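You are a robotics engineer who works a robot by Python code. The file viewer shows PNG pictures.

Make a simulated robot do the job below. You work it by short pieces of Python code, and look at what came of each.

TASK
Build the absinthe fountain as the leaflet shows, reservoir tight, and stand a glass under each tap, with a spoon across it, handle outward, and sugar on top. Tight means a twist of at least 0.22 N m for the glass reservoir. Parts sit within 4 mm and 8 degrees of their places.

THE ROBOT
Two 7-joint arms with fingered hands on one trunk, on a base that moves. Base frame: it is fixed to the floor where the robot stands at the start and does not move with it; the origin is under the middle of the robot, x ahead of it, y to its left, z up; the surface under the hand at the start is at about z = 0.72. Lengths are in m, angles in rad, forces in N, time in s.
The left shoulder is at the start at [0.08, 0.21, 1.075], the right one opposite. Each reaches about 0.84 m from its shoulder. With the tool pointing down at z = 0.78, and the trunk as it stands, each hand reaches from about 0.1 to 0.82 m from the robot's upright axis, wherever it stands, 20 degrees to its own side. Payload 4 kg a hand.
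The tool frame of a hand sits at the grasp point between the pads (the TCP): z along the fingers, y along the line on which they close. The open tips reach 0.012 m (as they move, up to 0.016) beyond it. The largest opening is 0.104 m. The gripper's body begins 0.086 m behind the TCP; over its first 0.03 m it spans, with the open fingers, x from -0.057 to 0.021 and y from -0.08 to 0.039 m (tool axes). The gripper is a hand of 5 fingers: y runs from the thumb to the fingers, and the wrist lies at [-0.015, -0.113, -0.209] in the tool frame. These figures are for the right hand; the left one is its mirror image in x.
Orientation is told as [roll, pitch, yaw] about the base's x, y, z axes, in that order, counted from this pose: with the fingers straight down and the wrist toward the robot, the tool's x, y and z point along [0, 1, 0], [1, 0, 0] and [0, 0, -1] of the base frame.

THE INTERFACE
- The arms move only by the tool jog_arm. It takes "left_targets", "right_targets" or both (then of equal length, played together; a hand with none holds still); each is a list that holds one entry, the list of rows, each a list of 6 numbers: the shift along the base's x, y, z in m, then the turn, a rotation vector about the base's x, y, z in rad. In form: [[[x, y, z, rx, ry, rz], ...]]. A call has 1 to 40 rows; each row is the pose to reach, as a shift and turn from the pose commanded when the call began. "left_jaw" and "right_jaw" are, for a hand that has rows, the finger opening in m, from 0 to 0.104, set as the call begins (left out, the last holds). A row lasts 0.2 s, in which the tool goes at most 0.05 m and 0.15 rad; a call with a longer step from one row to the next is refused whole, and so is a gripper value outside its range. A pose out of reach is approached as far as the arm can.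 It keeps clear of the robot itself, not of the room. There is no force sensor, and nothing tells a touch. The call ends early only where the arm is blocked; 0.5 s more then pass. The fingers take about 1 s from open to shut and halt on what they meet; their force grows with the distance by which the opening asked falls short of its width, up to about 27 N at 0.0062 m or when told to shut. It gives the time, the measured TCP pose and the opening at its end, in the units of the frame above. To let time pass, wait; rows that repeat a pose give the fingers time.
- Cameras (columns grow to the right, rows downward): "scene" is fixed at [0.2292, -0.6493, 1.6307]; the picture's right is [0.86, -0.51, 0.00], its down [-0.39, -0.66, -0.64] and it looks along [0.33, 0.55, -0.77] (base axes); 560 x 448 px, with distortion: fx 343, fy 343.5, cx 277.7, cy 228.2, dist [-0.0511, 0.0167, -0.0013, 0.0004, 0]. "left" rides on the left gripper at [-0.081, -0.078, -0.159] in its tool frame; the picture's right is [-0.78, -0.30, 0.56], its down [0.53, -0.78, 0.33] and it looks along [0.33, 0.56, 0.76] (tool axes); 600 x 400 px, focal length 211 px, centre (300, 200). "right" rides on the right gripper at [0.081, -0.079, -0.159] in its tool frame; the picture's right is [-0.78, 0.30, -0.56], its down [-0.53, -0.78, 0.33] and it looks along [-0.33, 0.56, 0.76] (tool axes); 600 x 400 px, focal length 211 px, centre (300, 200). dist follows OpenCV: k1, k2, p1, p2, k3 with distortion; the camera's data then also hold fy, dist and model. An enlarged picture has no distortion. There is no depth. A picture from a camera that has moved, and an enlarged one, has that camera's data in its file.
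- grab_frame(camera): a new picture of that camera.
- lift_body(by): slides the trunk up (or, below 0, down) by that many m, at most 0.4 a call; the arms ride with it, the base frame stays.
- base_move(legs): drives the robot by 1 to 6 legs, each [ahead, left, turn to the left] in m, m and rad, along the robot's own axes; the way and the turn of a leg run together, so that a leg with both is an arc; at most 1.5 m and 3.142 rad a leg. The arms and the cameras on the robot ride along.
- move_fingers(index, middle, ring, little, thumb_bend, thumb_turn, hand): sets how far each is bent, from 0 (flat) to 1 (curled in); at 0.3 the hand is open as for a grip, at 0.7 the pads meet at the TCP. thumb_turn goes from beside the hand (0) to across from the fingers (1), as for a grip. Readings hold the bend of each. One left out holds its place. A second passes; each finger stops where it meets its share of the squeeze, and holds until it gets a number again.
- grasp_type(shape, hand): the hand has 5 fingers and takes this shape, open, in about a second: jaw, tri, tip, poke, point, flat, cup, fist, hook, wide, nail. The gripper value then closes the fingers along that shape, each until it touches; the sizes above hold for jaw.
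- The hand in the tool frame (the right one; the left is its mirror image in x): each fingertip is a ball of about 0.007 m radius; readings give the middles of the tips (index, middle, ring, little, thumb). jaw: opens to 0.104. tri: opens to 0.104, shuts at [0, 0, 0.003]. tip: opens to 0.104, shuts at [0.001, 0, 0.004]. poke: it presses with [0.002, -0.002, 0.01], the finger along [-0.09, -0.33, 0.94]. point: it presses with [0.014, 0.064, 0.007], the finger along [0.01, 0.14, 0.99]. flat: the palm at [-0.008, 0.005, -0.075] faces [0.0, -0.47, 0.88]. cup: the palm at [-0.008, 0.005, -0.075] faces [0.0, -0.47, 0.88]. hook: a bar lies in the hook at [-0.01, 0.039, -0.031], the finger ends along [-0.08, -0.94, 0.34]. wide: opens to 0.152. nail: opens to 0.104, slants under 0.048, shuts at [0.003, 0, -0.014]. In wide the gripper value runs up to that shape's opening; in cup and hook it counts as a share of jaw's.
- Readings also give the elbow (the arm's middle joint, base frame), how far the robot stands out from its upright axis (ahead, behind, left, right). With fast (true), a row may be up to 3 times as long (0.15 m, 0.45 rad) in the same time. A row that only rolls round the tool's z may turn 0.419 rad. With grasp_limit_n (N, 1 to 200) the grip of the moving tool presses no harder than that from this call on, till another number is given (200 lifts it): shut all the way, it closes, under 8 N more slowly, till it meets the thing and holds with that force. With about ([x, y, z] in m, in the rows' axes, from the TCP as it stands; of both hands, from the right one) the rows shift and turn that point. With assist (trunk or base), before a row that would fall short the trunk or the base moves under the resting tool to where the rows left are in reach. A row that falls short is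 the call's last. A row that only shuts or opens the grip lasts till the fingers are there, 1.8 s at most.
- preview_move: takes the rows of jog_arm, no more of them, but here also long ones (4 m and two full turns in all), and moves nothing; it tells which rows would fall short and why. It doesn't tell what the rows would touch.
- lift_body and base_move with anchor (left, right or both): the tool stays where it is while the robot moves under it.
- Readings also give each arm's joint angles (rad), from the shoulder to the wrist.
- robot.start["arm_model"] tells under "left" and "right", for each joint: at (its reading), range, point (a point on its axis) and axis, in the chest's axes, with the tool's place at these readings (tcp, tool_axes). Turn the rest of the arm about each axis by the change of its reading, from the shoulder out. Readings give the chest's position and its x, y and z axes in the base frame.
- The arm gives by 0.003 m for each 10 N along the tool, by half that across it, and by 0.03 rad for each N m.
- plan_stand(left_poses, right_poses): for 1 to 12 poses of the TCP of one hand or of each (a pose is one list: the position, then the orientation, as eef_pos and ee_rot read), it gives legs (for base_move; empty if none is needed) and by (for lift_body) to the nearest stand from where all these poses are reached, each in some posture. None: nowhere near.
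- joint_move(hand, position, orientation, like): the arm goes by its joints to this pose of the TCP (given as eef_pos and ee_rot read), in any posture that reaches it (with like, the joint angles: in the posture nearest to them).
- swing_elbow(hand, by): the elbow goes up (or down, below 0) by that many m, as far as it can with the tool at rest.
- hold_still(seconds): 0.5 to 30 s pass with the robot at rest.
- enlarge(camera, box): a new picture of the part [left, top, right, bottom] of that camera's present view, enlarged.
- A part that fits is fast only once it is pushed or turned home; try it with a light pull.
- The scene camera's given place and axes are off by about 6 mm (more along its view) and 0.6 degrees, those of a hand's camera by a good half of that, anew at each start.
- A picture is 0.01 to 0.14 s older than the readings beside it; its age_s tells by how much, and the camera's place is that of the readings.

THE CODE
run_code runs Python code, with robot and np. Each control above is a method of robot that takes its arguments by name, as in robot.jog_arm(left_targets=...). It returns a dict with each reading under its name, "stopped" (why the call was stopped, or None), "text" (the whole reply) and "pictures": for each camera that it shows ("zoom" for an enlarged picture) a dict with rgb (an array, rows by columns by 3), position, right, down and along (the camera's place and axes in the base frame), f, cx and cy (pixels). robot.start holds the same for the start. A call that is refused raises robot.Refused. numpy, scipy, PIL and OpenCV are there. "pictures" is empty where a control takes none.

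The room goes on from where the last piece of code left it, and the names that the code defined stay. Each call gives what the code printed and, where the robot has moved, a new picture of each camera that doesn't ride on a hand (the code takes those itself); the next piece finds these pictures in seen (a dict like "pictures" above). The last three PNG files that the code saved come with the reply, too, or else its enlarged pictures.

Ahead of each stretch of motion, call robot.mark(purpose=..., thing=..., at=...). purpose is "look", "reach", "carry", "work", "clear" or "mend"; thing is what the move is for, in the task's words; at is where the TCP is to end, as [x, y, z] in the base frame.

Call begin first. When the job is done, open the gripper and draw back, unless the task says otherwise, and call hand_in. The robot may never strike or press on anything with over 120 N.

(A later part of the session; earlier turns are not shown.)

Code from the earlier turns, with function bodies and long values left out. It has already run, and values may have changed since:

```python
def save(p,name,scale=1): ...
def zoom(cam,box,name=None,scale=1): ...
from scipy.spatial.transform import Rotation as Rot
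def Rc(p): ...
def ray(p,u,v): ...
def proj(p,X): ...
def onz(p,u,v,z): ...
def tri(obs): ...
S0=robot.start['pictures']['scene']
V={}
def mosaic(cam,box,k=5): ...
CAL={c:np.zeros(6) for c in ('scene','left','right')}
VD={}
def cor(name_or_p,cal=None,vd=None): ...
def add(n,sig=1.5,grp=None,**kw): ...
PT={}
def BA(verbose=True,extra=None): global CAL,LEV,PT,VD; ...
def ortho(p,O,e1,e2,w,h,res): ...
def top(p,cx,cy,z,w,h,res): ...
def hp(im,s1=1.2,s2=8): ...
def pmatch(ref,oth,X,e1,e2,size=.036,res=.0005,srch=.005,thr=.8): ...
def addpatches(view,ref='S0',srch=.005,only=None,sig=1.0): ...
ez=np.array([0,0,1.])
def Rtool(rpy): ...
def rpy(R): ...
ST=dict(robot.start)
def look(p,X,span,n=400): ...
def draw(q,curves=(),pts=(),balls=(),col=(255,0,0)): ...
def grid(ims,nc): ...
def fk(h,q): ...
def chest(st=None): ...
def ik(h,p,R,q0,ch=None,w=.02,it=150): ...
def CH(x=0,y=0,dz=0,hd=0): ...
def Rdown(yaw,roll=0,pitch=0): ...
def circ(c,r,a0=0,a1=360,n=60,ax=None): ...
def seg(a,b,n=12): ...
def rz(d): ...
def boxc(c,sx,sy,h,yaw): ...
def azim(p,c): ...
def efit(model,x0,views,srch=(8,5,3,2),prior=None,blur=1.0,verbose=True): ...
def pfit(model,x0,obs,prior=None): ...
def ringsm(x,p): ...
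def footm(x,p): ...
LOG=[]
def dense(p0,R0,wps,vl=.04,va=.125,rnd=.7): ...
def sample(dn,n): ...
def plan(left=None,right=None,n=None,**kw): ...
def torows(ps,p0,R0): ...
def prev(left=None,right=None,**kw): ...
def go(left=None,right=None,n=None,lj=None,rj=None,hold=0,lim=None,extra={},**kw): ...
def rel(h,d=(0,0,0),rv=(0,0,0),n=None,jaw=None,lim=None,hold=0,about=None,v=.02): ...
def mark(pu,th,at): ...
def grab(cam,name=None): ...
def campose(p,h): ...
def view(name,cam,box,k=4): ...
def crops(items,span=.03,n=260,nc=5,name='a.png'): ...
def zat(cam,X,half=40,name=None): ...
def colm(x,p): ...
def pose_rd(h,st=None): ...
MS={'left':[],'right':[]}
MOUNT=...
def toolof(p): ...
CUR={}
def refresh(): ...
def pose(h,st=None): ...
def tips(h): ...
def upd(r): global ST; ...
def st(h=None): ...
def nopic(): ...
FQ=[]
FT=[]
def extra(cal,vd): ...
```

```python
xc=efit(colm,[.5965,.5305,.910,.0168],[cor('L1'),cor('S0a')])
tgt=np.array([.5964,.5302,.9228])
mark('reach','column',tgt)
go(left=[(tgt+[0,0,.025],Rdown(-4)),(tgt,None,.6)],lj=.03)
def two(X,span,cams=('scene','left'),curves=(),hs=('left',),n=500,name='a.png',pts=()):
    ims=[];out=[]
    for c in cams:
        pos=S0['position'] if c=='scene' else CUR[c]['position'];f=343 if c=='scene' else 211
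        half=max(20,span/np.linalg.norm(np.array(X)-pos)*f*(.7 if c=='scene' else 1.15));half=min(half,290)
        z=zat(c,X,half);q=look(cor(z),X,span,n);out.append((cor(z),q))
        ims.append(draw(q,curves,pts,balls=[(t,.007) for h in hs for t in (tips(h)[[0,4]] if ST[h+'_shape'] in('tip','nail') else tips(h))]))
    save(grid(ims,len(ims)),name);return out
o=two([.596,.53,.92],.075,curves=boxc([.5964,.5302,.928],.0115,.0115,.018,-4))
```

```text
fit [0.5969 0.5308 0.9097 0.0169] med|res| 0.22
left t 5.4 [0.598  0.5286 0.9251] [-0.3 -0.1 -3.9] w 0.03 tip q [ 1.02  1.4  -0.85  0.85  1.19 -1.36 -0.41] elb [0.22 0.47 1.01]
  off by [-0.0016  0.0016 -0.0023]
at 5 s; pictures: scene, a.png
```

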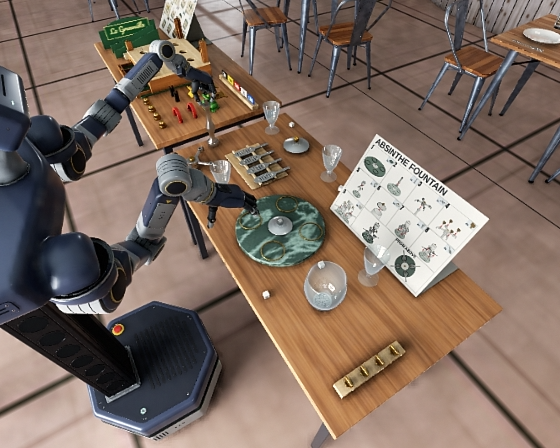

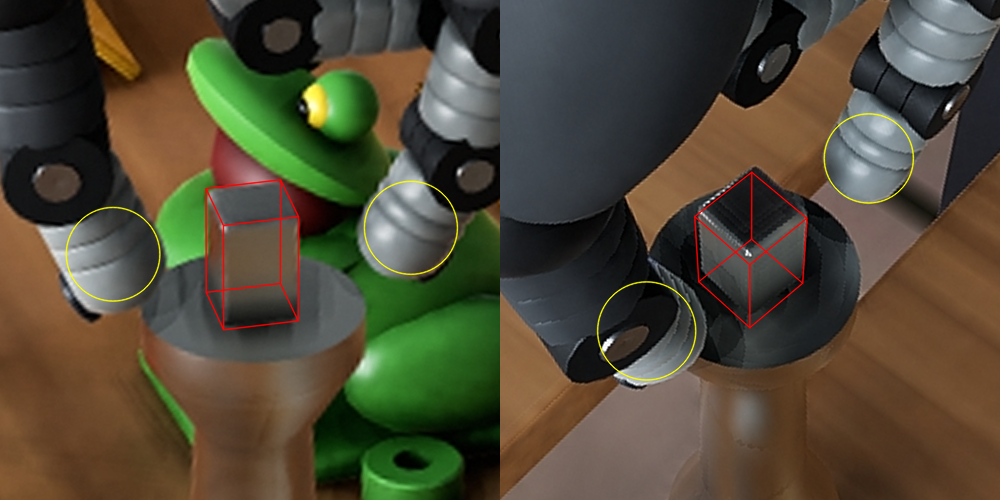

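```python
rel('left',[-.0014,.0019,-.001],jaw=0.0,n=1,hold=4)
print(ST['left_fingertips'])
o=two([.596,.53,.92],.075,curves=boxc([.5964,.5302,.928],.0115,.0115,.018,-4))
```

```text
left t 6.9 [0.5959 0.5323 0.9245] [-0.2 -0.1 -3.8] w 0.0075 tip q [ 1.02  1.4  -0.85  0.85  1.19 -1.36 -0.42] elb [0.22 0.47 1.01]
[[-0.0012, 0.0095, 0.004], [0.0085, -0.0039, -0.0502], [0.0251, -0.0069, -0.0583], [0.0364, -0.0079, -0.0637], [0.0001, -0.0107, 0.0032]]
at 7 s; pictures: scene, a.png
```

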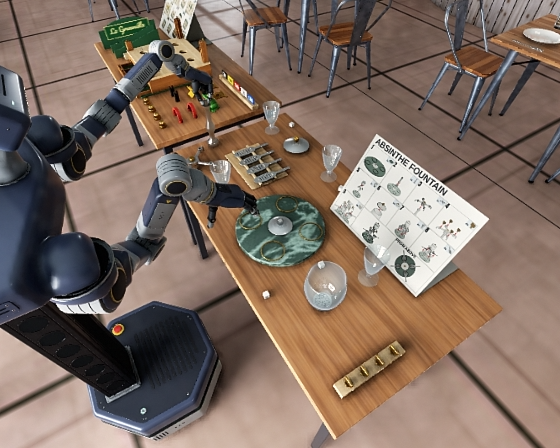

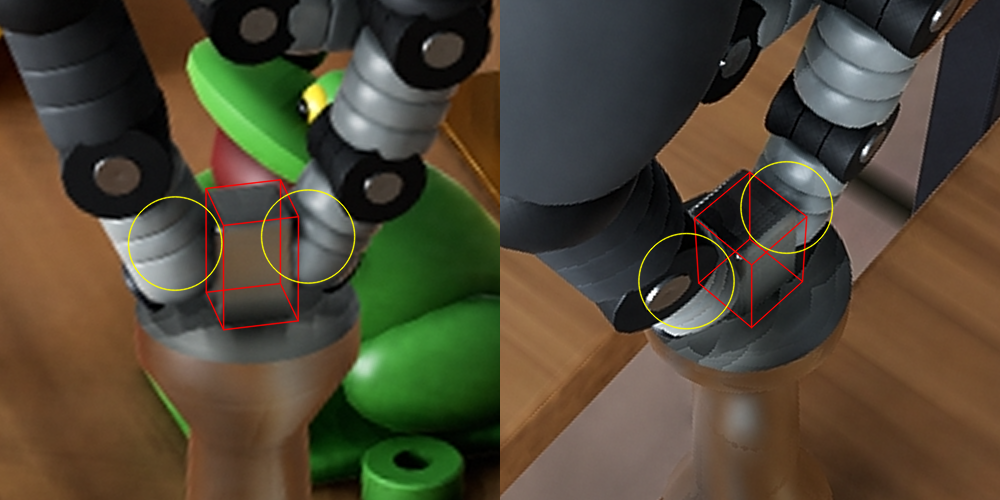

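```python
refresh();st('left');G0=pose('left')
colfoot0=np.array([.5969,.5308,.7175])
xb=efit(ringsm,[.6038,-.022,.737,1.3,.105,.0375],[cor(v) for v in ('S0','L0','R0')],srch=(6,4,3,3))
Rn=rz(5.3)@G0[1]
footT=G0[1].T@(colfoot0-G0[0]);print(footT)
hov=np.array([xb[0],xb[1],.778])-Rn@footT;print(hov)
W=[(G0[0]+[0,0,.04],None,.6),([.60,.42,1.01],None),([hov[0],hov[1]+.04,1.01],Rn),(hov,Rn,.5)]
prev(left=W)
q,e,m,pts=ik('left',hov,Rn,ST['left_joint angles']);print(q,e,pts[[3,5,6]])
cp,cR=chest();print(fk('right',ST['right_joint angles'])[2][[3,5,6]]@cR.T+cp)
nopic()
```

```text
left t 6.9 [0.5959 0.5323 0.9245] [-0.2 -0.1 -3.8] w 0.0075 tip q [ 1.02  1.4  -0.85  0.85  1.19 -1.36 -0.42] elb [0.22 0.47 1.01]
fit [ 0.6045 -0.0233  0.7368  1.1616  0.1057  0.0379] med|res| 0.60
[-0.0006  0.0009  0.207 ]
[ 0.6034 -0.0219  0.985 ]
19 rows: every row is in reach
left fingertips at the last pose, as now bent (base frame): [[0.612, -0.023, 0.98], [0.598, -0.014, 1.034], [0.595, 0.002, 1.042], [0.594, 0.014, 1.048], [0.592, -0.023, 0.981]]
[ 0.0862  1.6869 -1.2944  1.1709  0.9974 -1.5562  1.0439] 4.497993779244778e-16 [[ 0.3774  0.2556  1.1056]
 [ 0.4895 -0.0091  1.1941]
 [ 0.5315 -0.0083  1.1382]]
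[[ 0.1897  0.0002  0.8902]
 [ 0.3063 -0.0896  1.1524]
 [ 0.3484 -0.0896  1.0965]]
at 7 s; pictures: scene, n.png
```

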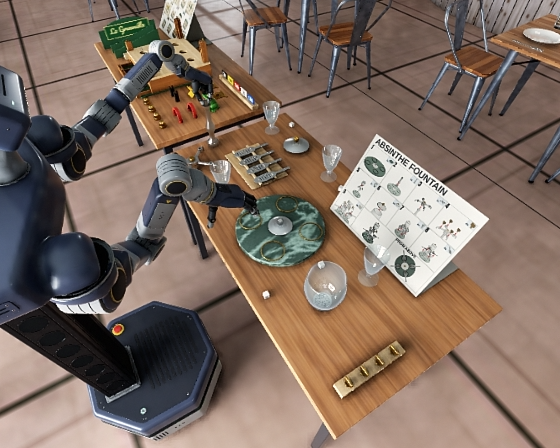

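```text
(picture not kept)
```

```python
mark('carry','column',hov-[0,0,.027])
go(left=W,vl=.035,hold=1)
fc=np.array([xb[0],xb[1],.778])
o=two(fc,.13,cams=('scene','left','right'),curves=[circ(fc,.0235),circ(fc+[0,0,.018],.0235),circ([xb[0],xb[1],.740],.042)],hs=())
st('left')
```

```text
left t 12.0 [ 0.6009 -0.0245  0.9838] [-0.3 -0.2  1.1] w 0.0049 tip q [ 0.06  1.6  -1.16  1.19  0.86 -1.63  1.  ] elb [0.38 0.25 1.07]
  off by [0.0025 0.0026 0.0012]
left t 12.0 [ 0.6009 -0.0245  0.9838] [-0.3 -0.2  1.1] w 0.0049 tip q [ 0.06  1.6  -1.16  1.19  0.86 -1.63  1.  ] elb [0.38 0.25 1.07]
at 12 s; pictures: scene, a.png
```

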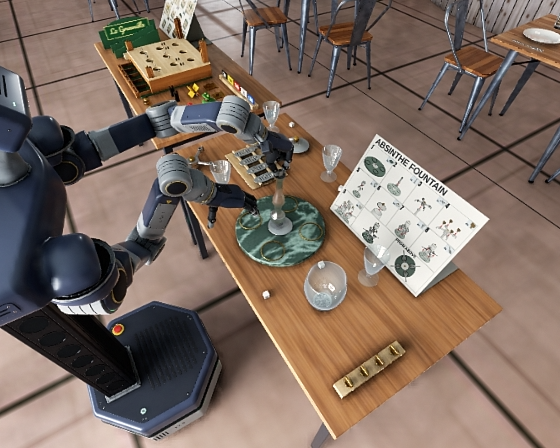

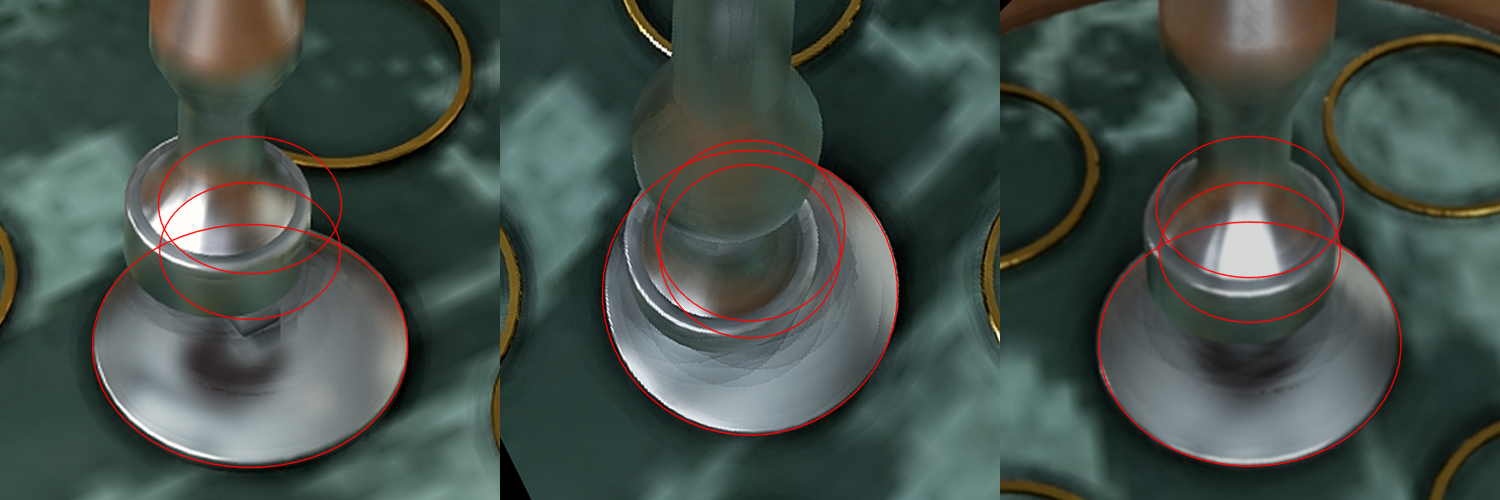

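```python
refresh();st('left');print(ST['left_fingertips'])
fv=[a for a,b in o]
def footm(x,p):
    a=azim(p,x[:3]);return [circ(x[:3],x[3],a+75,a+140,15),circ(x[:3],x[3],a-140,a-75,15),circ(x[:3],x[3],a-75,a+75,30)] if p['cam']!='left' else [circ(x[:3],x[3],a-100,a+100)]
X,_=tri([(o[0][1],218,203),(o[1][1],222,245),(o[2][1],242,225)]);print(X,_)
xf=efit(footm,np.r_[X,.0235],fv)
def domem(x,p):
    a=azim(p,x[:3]);return [circ(x[:3],x[3],a-100,a+100)]
xd=efit(domem,[xb[0],xb[1],.740,.042],fv)
save(grid([draw(b,footm(xf,a)+domem(xd,a)) for a,b in o],3),'b.png')
o2=two(pose('left')[0]-[0,0,.008],.075,cams=('scene','left','right'))
```

```text
left t 12.0 [ 0.6009 -0.0245  0.9838] [-0.3 -0.2  1.1] w 0.0049 tip q [ 0.06  1.6  -1.16  1.19  0.86 -1.63  1.  ] elb [0.38 0.25 1.07]
[[-0.0012, 0.0095, 0.004], [0.0085, -0.0019, -0.0597], [0.0249, -0.0042, -0.0664], [0.0368, -0.0058, -0.0705], [-0.0001, -0.0107, 0.0019]]
[ 0.5965 -0.021   0.7978] [0.0005, 0.0009, 0.0006]
fit [ 0.597  -0.0205  0.7992  0.024 ] med|res| 0.52
fit [ 0.6052 -0.0227  0.7404  0.0419] med|res| 0.49
at 12 s; pictures: b.png, a.png
```

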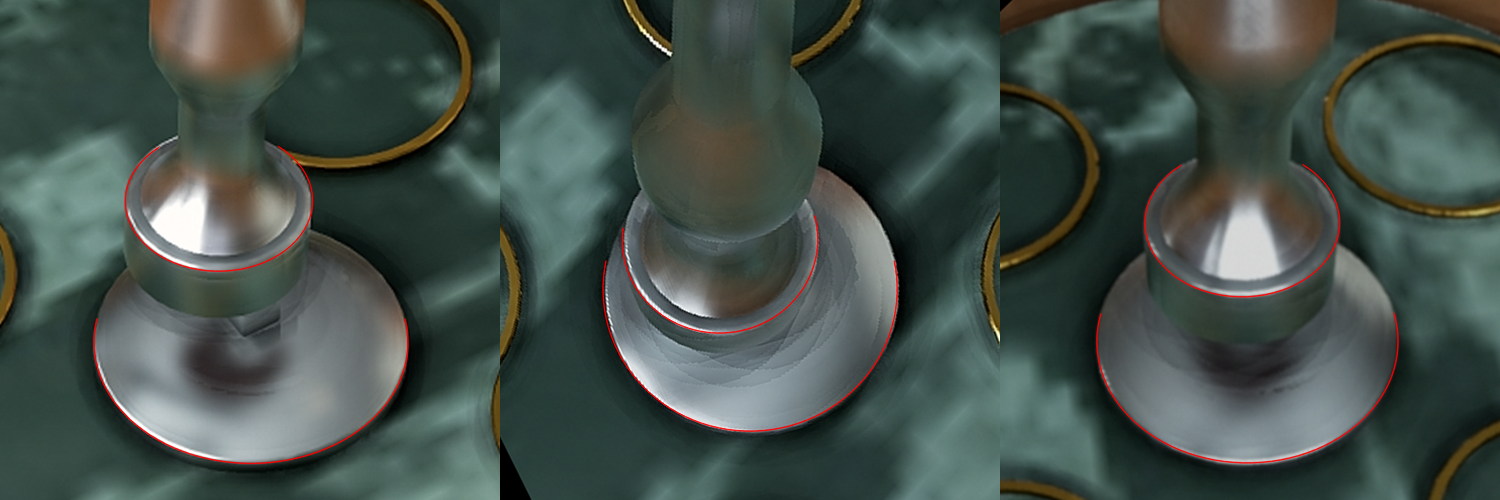

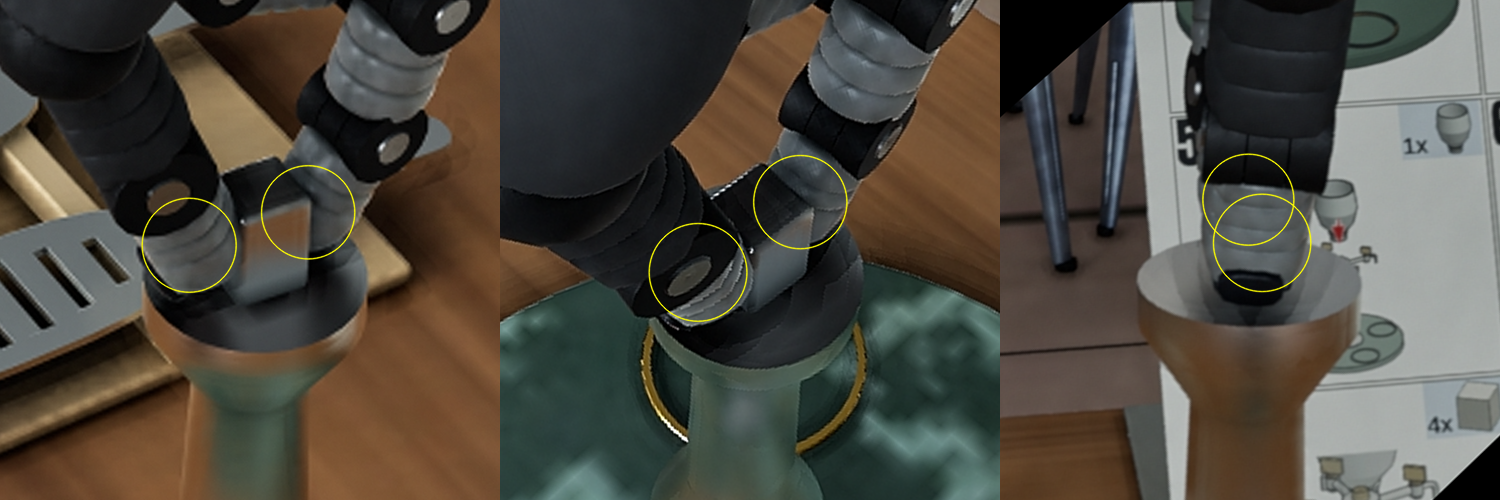

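```python
def collm(x,p):
    a=azim(p,x[:3]);return [circ(x[:3],x[3],a-100,a+100)]
def meas_col(show=True):
    global o,o2
    P=pose('left')[0]
    o2=two(P-[0,0,.008],.075,cams=('scene','left','right'),name='n.png')
    xk=efit(collm,[P[0]+.0005,P[1]+.0005,P[2]-.0145,.0169],[a for a,b in o2],srch=(14,8,5,3),prior=[1,1,1,.0001])
    return xk
xk=efit(collm,[.6015,-.0235,.969,.0169],[a for a,b in o2],srch=(14,8,5,3),prior=[1,1,1,.0001])
save(grid([draw(b,collm(xk,a)) for a,b in o2],3),'b.png')
ax=xk[:3]-xf[:3];Lc=np.linalg.norm(ax);ax/=Lc;print(ax,Lc)
rv=np.cross(ax,ez);bot=xf[:3]-ax*.019
PEG=np.array([.6049,-.0229,.7684])
P=pose('left')[0];newbot=P+Rot.from_rotvec(rv).apply(bot-P)
d=PEG+[0,0,.004]-newbot;print(rv,d,bot)
rel('left',d,rv,n=3,hold=2)
fc=PEG+[0,0,.023]
o=two(fc,.13,cams=('scene','left','right'),hs=(),name='n.png')
xf=efit(footm,np.r_[fc,.024],[a for a,b in o],srch=(14,8,5,3,2));xd=efit(domem,xd,[a for a,b in o])
save(grid([draw(b,footm(xf,a)+domem(xd,a)) for a,b in o],3),'a.png')
```

```text
fit [ 0.6017 -0.0252  0.971   0.0173] med|res| 0.77
[ 0.0273 -0.0273  0.9993] 0.17198723628345325
[-0.0273 -0.0273  0.    ] [ 0.0029  0.0026 -0.0077] [ 0.5965 -0.0199  0.7802]
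left t 13.2 [ 0.6061 -0.0204  0.977 ] [-1.3 -1.6  1.2] w 0.005 tip q [ 0.08  1.57 -1.16  1.22  0.83 -1.6   1.01] elb [0.38 0.25 1.07]
fit [ 0.6046 -0.022   0.7908  0.0239] med|res| 0.56
fit [ 0.6059 -0.022   0.7387  0.0417] med|res| 0.53
at 13 s; pictures: scene, b.png, n.png, a.png
```

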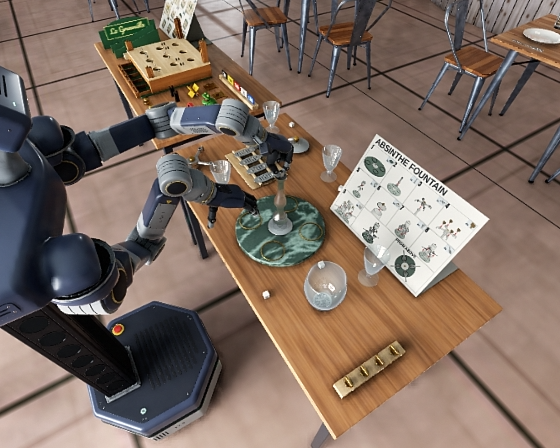

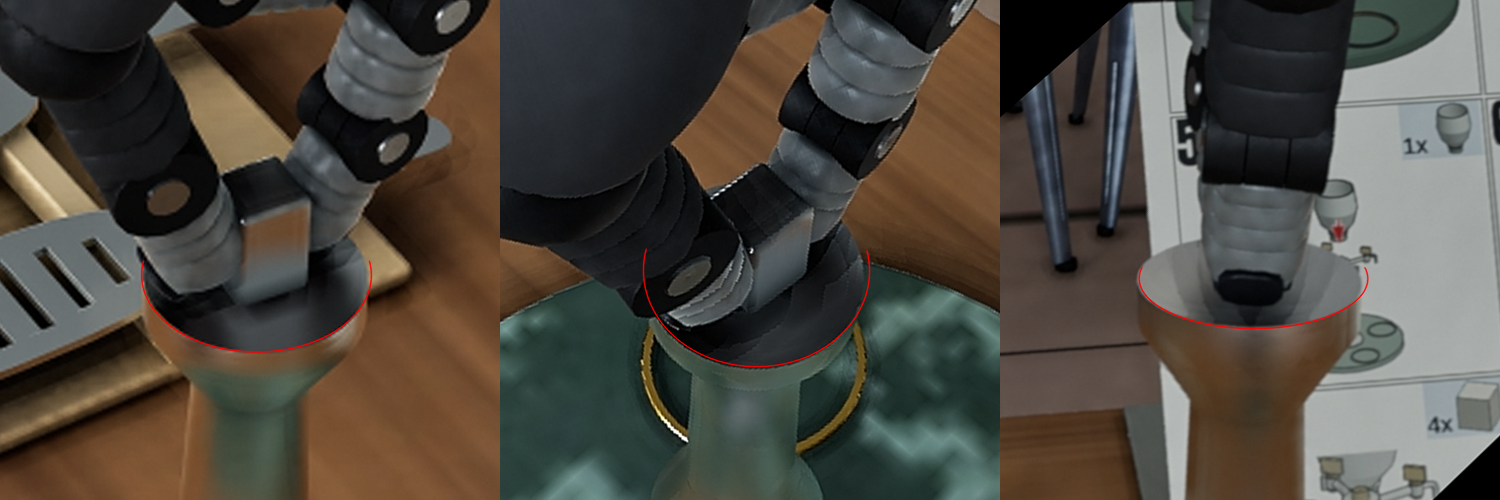

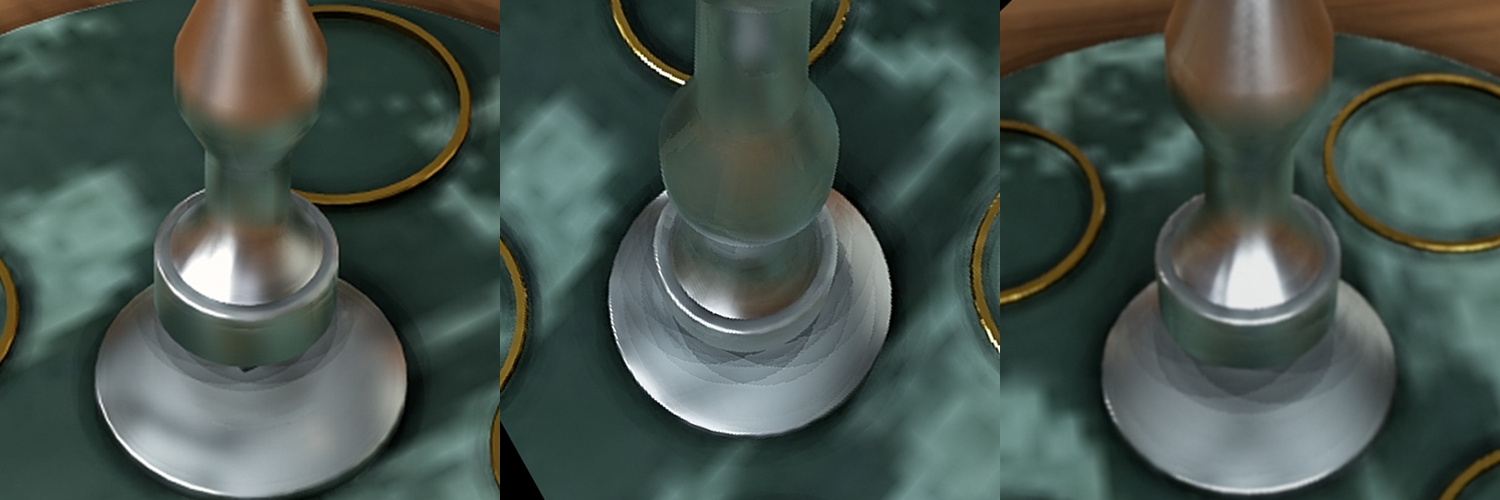

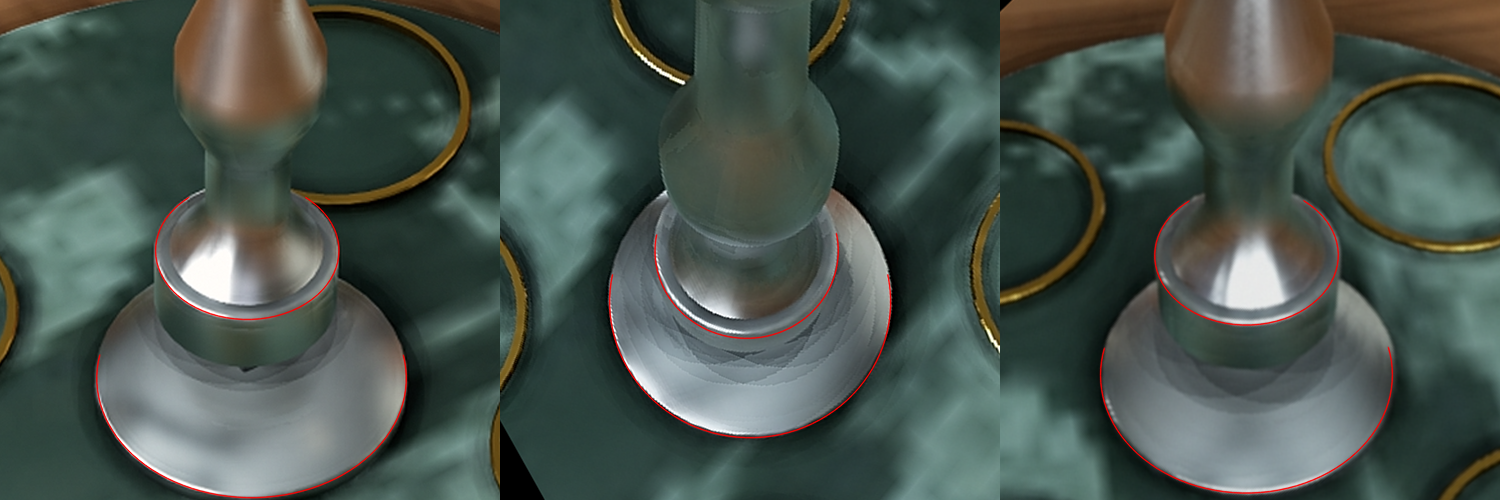

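```python
rel('left',[.0008,-.0004,-.011],n=4,hold=1)
def chkfoot(z):
    global o,xf
    fc=np.array([PEG[0],PEG[1],z]);o=two(fc,.13,cams=('scene','left','right'),hs=(),name='a.png')
    xf=efit(footm,np.r_[fc,.024],[a for a,b in o],srch=(14,8,5,3,2))
    save(grid([draw(b,footm(xf,a)) for a,b in o],3),'a.png')
chkfoot(.780)
```

```text
left t 14.4 [ 0.6065 -0.0198  0.9656] [-1.2 -1.6  1.2] w 0.005 tip q [ 0.09  1.57 -1.2   1.23  0.85 -1.57  1.03] elb [0.38 0.26 1.07]
fit [ 0.6057 -0.0223  0.7793  0.0238] med|res| 0.46
at 14 s; pictures: scene, a.png
```

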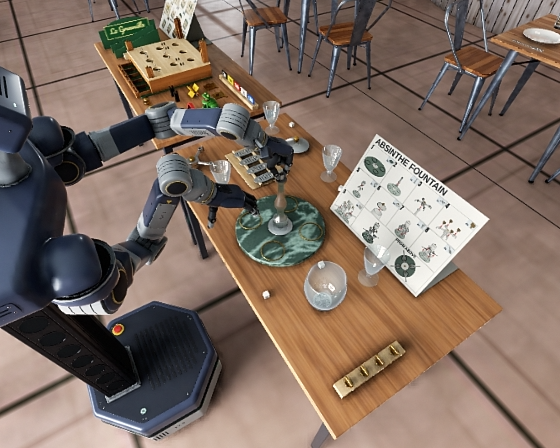

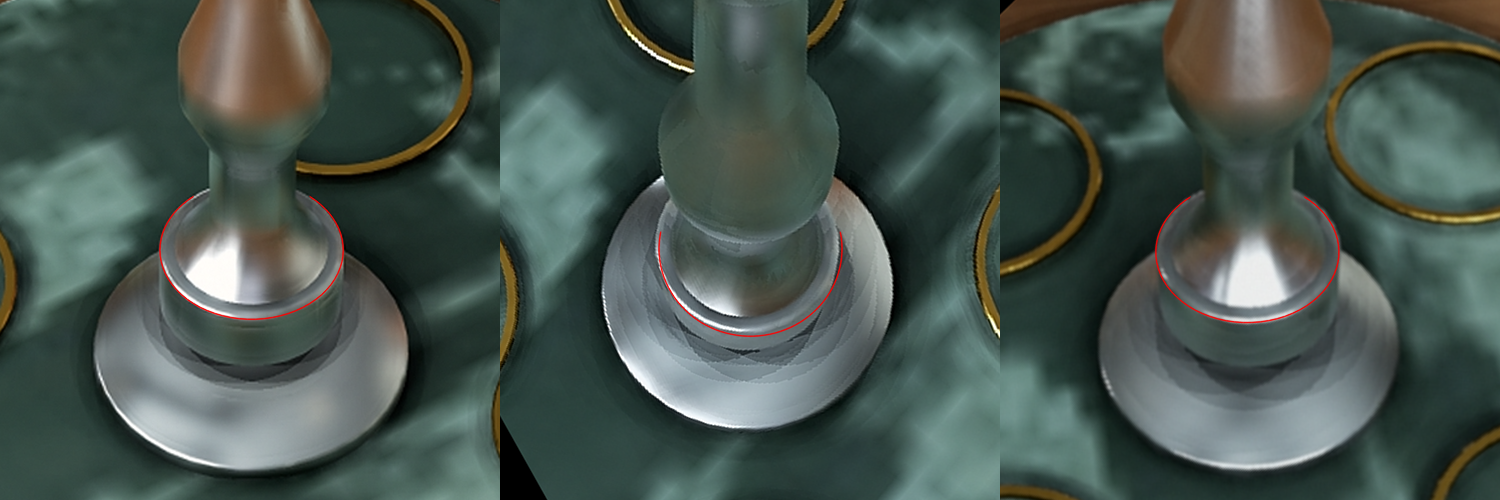

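```python
mark('work','column',[.6055,-.0215,.951])
rel('left',[-.0012,-.0018,-.016],n=5,hold=2)
chkfoot(.769);print(ST['left_fingertips'][0],ST['left_fingertips'][4])
```

```text
left t 15.9 [ 0.6046 -0.0226  0.9534] [-1.8 -1.7  1.2] w 0.005 tip q [ 0.1   1.54 -1.21  1.25  0.83 -1.56  1.05] elb [0.38 0.26 1.06]
fit [ 0.6058 -0.0227  0.7683  0.0239] med|res| 0.48
[-0.0012, 0.0095, 0.004] [-0.0013, -0.01, 0.002]
at 16 s; pictures: scene, a.png
```

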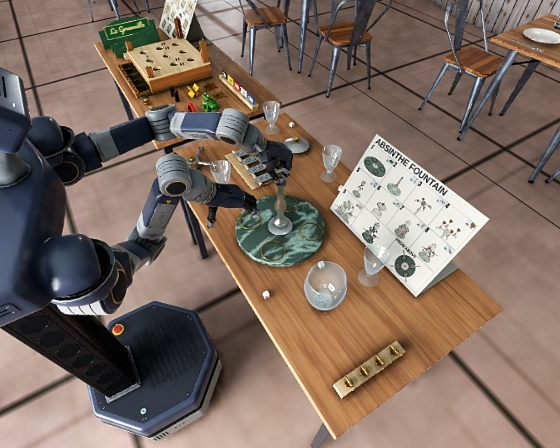

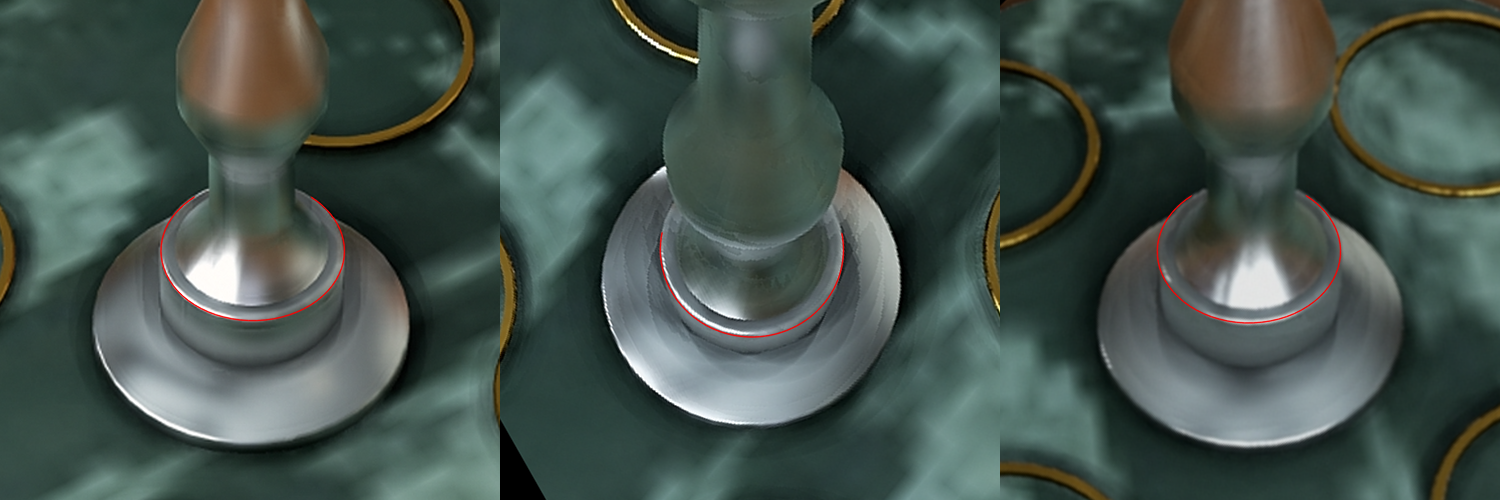

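```python
rel('left',[0,0,.0065],n=2,hold=1)
chkfoot(.769);print(ST['left_fingertips'][0],ST['left_fingertips'][4])
```

```text
left t 16.9 [ 0.6047 -0.0218  0.9558] [-1.7 -1.4  1.2] w 0.0049 tip q [ 0.1   1.55 -1.2   1.24  0.83 -1.56  1.04] elb [0.37 0.26 1.06]
fit [ 0.6053 -0.0228  0.77    0.0239] med|res| 0.57
[-0.001, 0.0101, 0.0042] [-0.0003, -0.01, 0.0027]
at 17 s; pictures: scene, a.png
```

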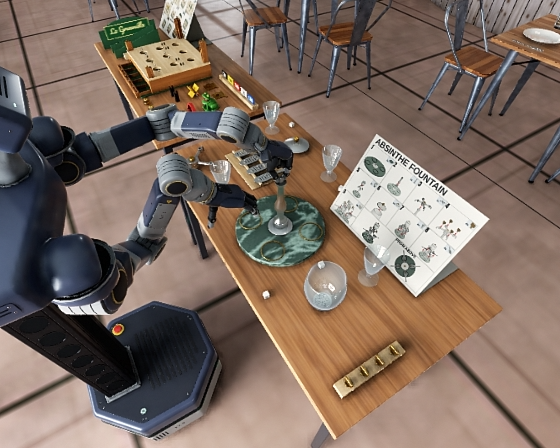

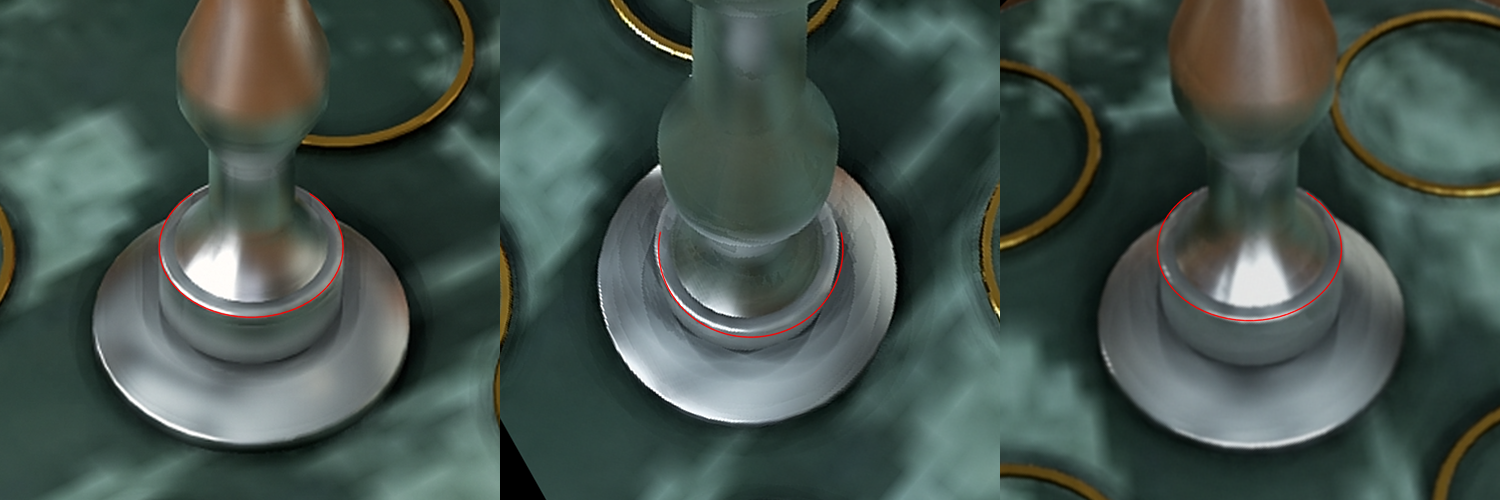

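```python
rel('left',[0,0,-.013],n=4,hold=2)
chkfoot(.768);print(ST['left_fingertips'][0],ST['left_fingertips'][4])
z=zat('scene',[.605,-.023,.752],20);z2=zat('right',[.605,-.023,.752],45)
save(grid([look(cor(p),[.605,-.023,.755],.07,600)['rgb'] for p in (z,z2)],2),'b.png')
```

```text
left t 18.1 [ 0.6046 -0.022   0.9517] [-2.  -2.   1.3] w 0.005 tip q [ 0.1   1.53 -1.2   1.25  0.82 -1.55  1.05] elb [0.38 0.26 1.06]
fit [ 0.6053 -0.023   0.7689  0.0238] med|res| 0.63
[-0.0011, 0.0089, 0.0045] [-0.0003, -0.01, 0.0027]
at 18 s; pictures: scene, a.png, b.png
```

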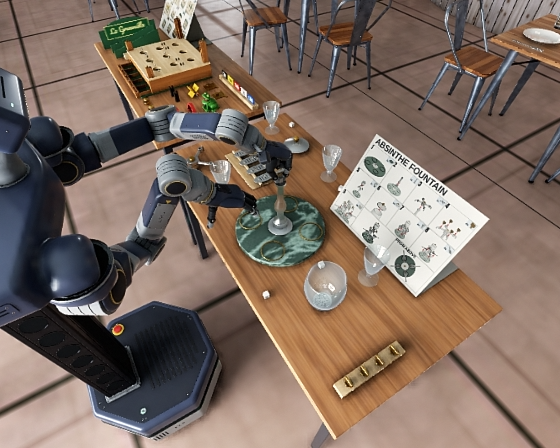

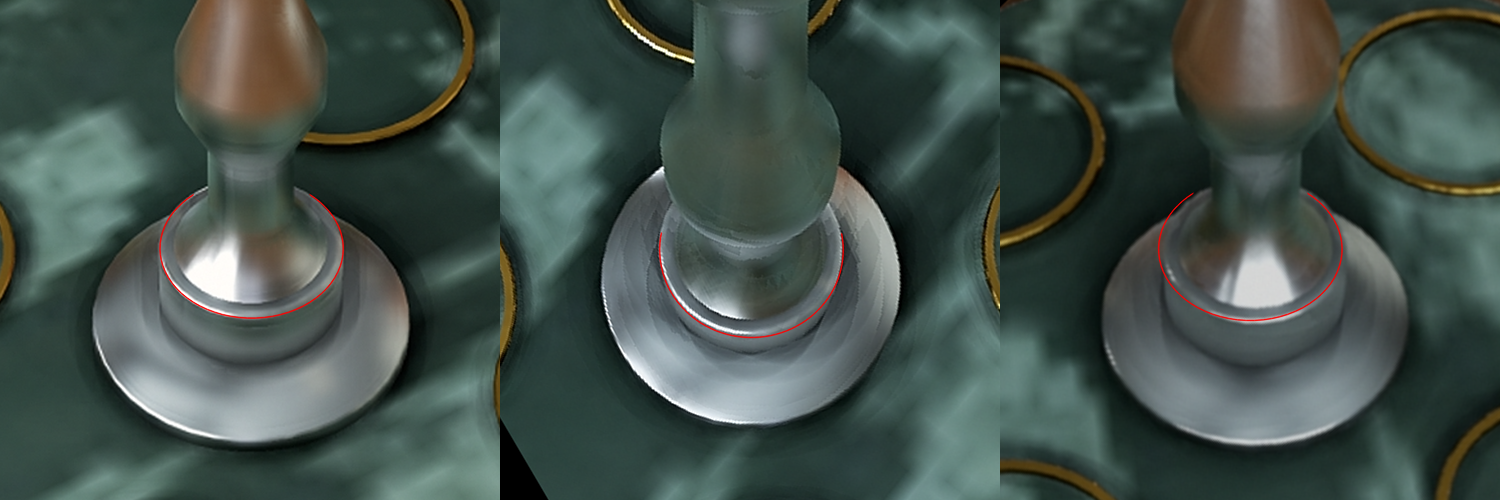

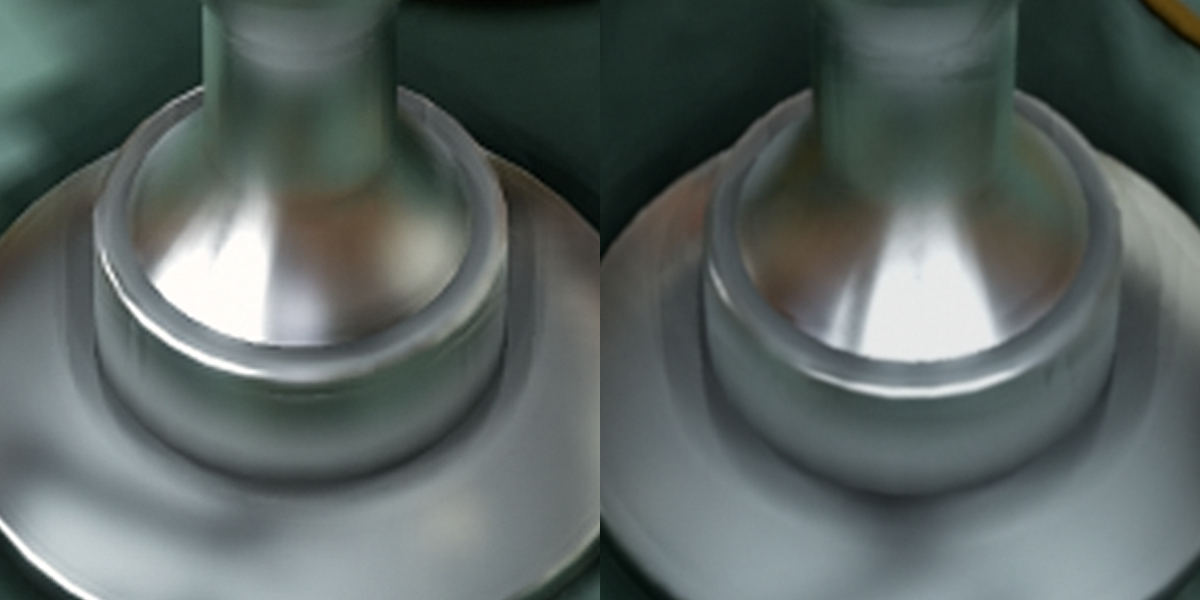

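```python
def hubm(x,p):
    a=azim(p,x[:3]);return [circ(x[:3],x[3],a+90,a+270)] if p['cam']=='scene' else [circ(x[:3],x[3])]
vs=[cor(v) for v in ('S0','L0','L1')]
xh=efit(hubm,[.471,.4374,.752,.0235],vs)
ims=[draw(look(p,xh[:3]-[0,0,.008],.10,450),hubm(xh,p)+[circ(xh[:3]-[0,0,.016],xh[3]),circ([xh[0],xh[1],.7185],.017),circ(PT['stud'],.009)]) for p in vs[:2]]
save(grid(ims,2),'a.png')
save(top(cor('S0'),.57,-.53,.765,500,900,.0003),'b.png')
```

```text
fit [0.4713 0.4376 0.753  0.0239] med|res| 0.51
at 18 s; pictures: a.png, b.png
```

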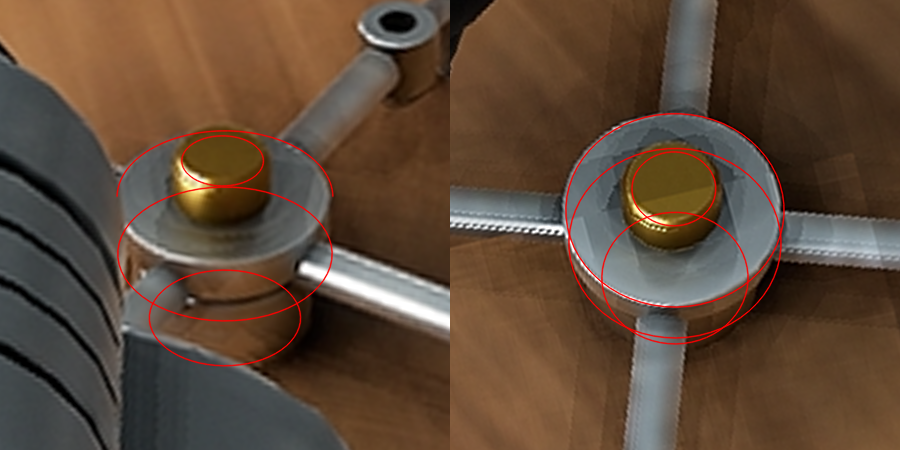

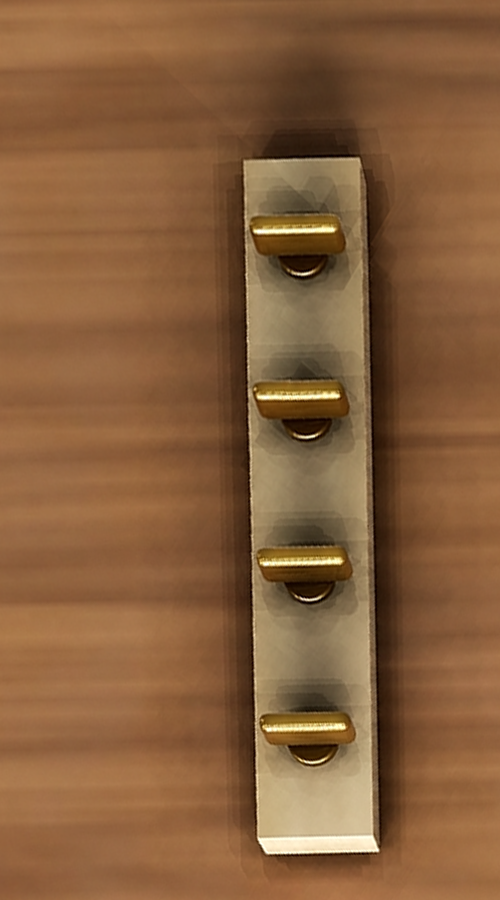

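```python
CMD={'left':(np.array([.6052,-.0222,.943]),Rtool(np.radians([-1.5,-1.6,1.2]))),'right':(np.array([.4215,-.0729,.943]),Rtool([-.003,.003,.001]))}
ERR={'left':[],'right':[]}
def st(h=None):
    for h_ in ([h] if h else ['left','right']):
        p,R=pose(h_);p2,R2=pose_rd(h_);c,Rcm=CMD[h_]
        print(h_,'t',ST['t'],'cmd',c,np.degrees(rpy(Rcm)).round(1),'cam-cmd',((p-c)*1e3).round(1),'eef-cmd',((p2-c)*1e3).round(1),'rot',np.degrees(Rot.from_matrix(R@Rcm.T).as_rotvec()).round(1),'w',ST[h_+'_width'],'q',np.round(ST[h_+'_joint angles'],2),'elb',np.round(ST[h_+'_elbow'],2))
def plan(left=None,right=None,n=None,**kw):
    D={h:dense(*CMD[h],w,**kw) for h,w in (('left',left),('right',right)) if w}
    L=max(d[0][-1] for d in D.values());n=max(n or 0,int(np.ceil(L+1.6)) if L>.6 else 2 if L>.1 else 1)
    return {h:sample(d,n) for h,d in D.items()}
def prev(left=None,right=None,**kw):
    P=plan(left,right,**kw);a={}
    for h,ps in P.items():
        k=int(np.ceil(len(ps)/40));a[h+'_targets']=[torows(ps[::-1][::k][::-1],*CMD[h])]
    r=robot.preview_move(**a);print(len(ps),'rows:',r['text'].split('\nleft fingertips')[0].split('\nright fingertips')[0]);return r
def play(P,lj=None,rj=None,hold=0,lim=None,extra={}):
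    P={h:ps+[ps[-1]]*hold for h,ps in P.items()};N=len(next(iter(P.values())))
    for i in range(0,N,40):
        a={h+'_targets':[torows(ps[i:i+40],*CMD[h])] for h,ps in P.items()};a.update(extra)
        if i==0:
            if lj is not None:a['left_jaw']=lj
            if rj is not None:a['right_jaw']=rj
            if lim is not None:a['grasp_limit_n']=lim
        r=upd(robot.jog_arm(**a))
        for h,ps in P.items(): CMD[h]=ps[min(i+39,N-1)]
        if r.get('stopped'):
            for h in P: CMD[h]=((pose(h)[0]+pose_rd(h)[0])/2,pose(h)[1])
            break
    for h in P: st(h)
    return r
def go(left=None,right=None,n=None,lj=None,rj=None,hold=0,lim=None,extra={},**kw): return play(plan(left,right,n,**kw),lj,rj,hold,lim,extra)
def rel(h,d=(0,0,0),rv=(0,0,0),n=None,jaw=None,lim=None,hold=0,about=None,v=.02):
    d=np.array(d,float);rv=np.array(rv,float);n=n or max(1,int(np.ceil(max(np.linalg.norm(d)/v,np.linalg.norm(rv)/.1))))
    p,R=CMD[h];c=p if about is None else np.array(about);ps=[]
    for i in range(n):
        f=(i+1)/n;Q=Rot.from_rotvec(rv*f).as_matrix();ps.append((c+Q@(p-c)+d*f,Q@R))
    return play({h:ps},hold=hold,lim=lim,**({h[0]+'j':jaw}))
def tips(h):
    p,R=est(h);return p+np.array(ST[h+'_fingertips'])@R.T
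def est(h): return (pose(h)[0]+pose_rd(h)[0])/2,pose(h)[1]
VSIG=[.0007]*3+[.001]*3
mark('clear','column',[.605,-.022,1.0])
rel('left',[0,0,.011],n=2,jaw=.04)
g=np.array([.4713,.4376,.7502])
mark('reach','manifold',g)
W=[([.605,-.02,1.0],None,.8),([.53,.25,.97],Rdown(1.2)),(g+[0,-.01,.10],None),(g+[0,0,.04],None),(g,None,.5)]
go(left=W,lj=.072,hold=1)
o=two(g,.11,curves=[circ(xh[:3],xh[3])])
```

```text
left t 19.7 cmd [ 0.6052 -0.0222  0.954 ] [-1.5 -1.6  1.2] cam-cmd [-0.   1.8 -2. ] eef-cmd [-0.1  0.9 -1.1] rot [-0.2  0.1 -0. ] w 0.0377 q [ 0.1   1.54 -1.2   1.25  0.82 -1.56  1.04] elb [0.37 0.26 1.06]
left t 24.7 cmd [0.4713 0.4376 0.7502] [0.  0.  1.2] cam-cmd [-0.4  1.1 -1. ] eef-cmd [0.2 1.4 0.3] rot [ 0.1 -0.  -0. ] w 0.0709 q [ 1.54  0.85 -1.29  1.63  0.89 -1.18 -0.09] elb [0.07 0.43 0.87]
at 25 s; pictures: scene, a.png
```

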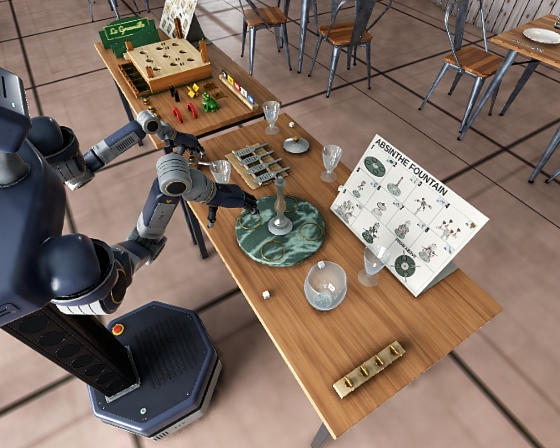

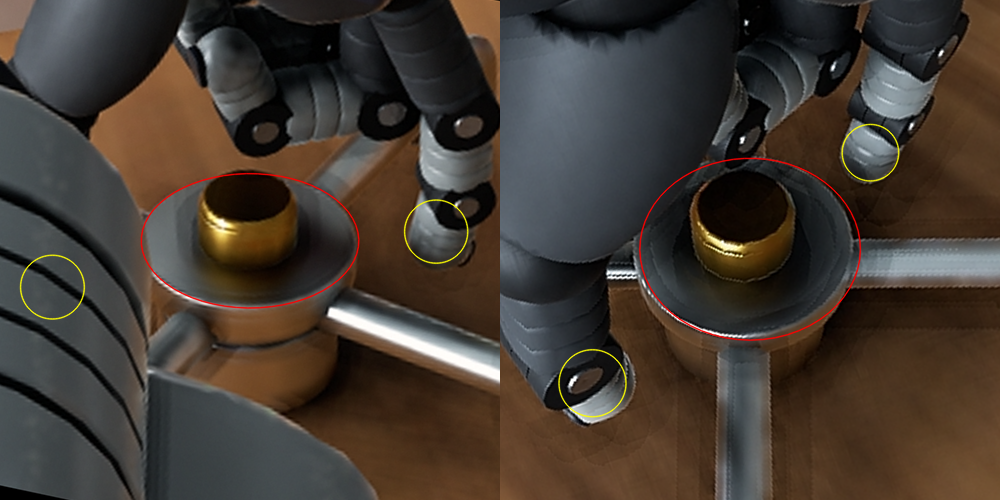

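```python
rel('left',[0,-.0005,0],jaw=0.0,n=1,hold=3);print(ST['left_fingertips'][0],ST['left_fingertips'][4])
o=two(g,.2,curves=[circ(xh[:3],xh[3])]+[circ(PT[k],.004) for k in ('hA','hB','hC')],name='b.png')
o2=two([.605,-.023,.95],.06,cams=('scene','right'),hs=(),name='a.png')
xk=efit(lambda x,p:[circ(x[:3],x[3],azim(p,x[:3])-125,azim(p,x[:3])+125)],[.6055,-.0228,.942,.0169],[a for a,b in o2],srch=(14,8,5,3),prior=[1,1,1,.0001])
save(grid([draw(b,[circ(xk[:3],xk[3])]+boxc(xk[:3]+[0,0,.018],.0115,.0115,.018,1.2)) for a,b in o2],2),'a.png')
```

```text
left t 27.0 cmd [0.4713 0.4371 0.7502] [0.  0.  1.2] cam-cmd [-1.  -0.8 -1.3] eef-cmd [-1.7  0.3 -0.7] rot [ 0.1  0.2 -0.1] w 0.0374 q [ 1.54  0.85 -1.29  1.63  0.9  -1.18 -0.09] elb [0.07 0.43 0.87]
[0.0004, 0.0269, 0.0038] [-0.0013, -0.029, 0.0034]
fit [ 0.6051 -0.0221  0.9398  0.017 ] med|res| 0.23
at 27 s; pictures: scene, b.png, a.png
```

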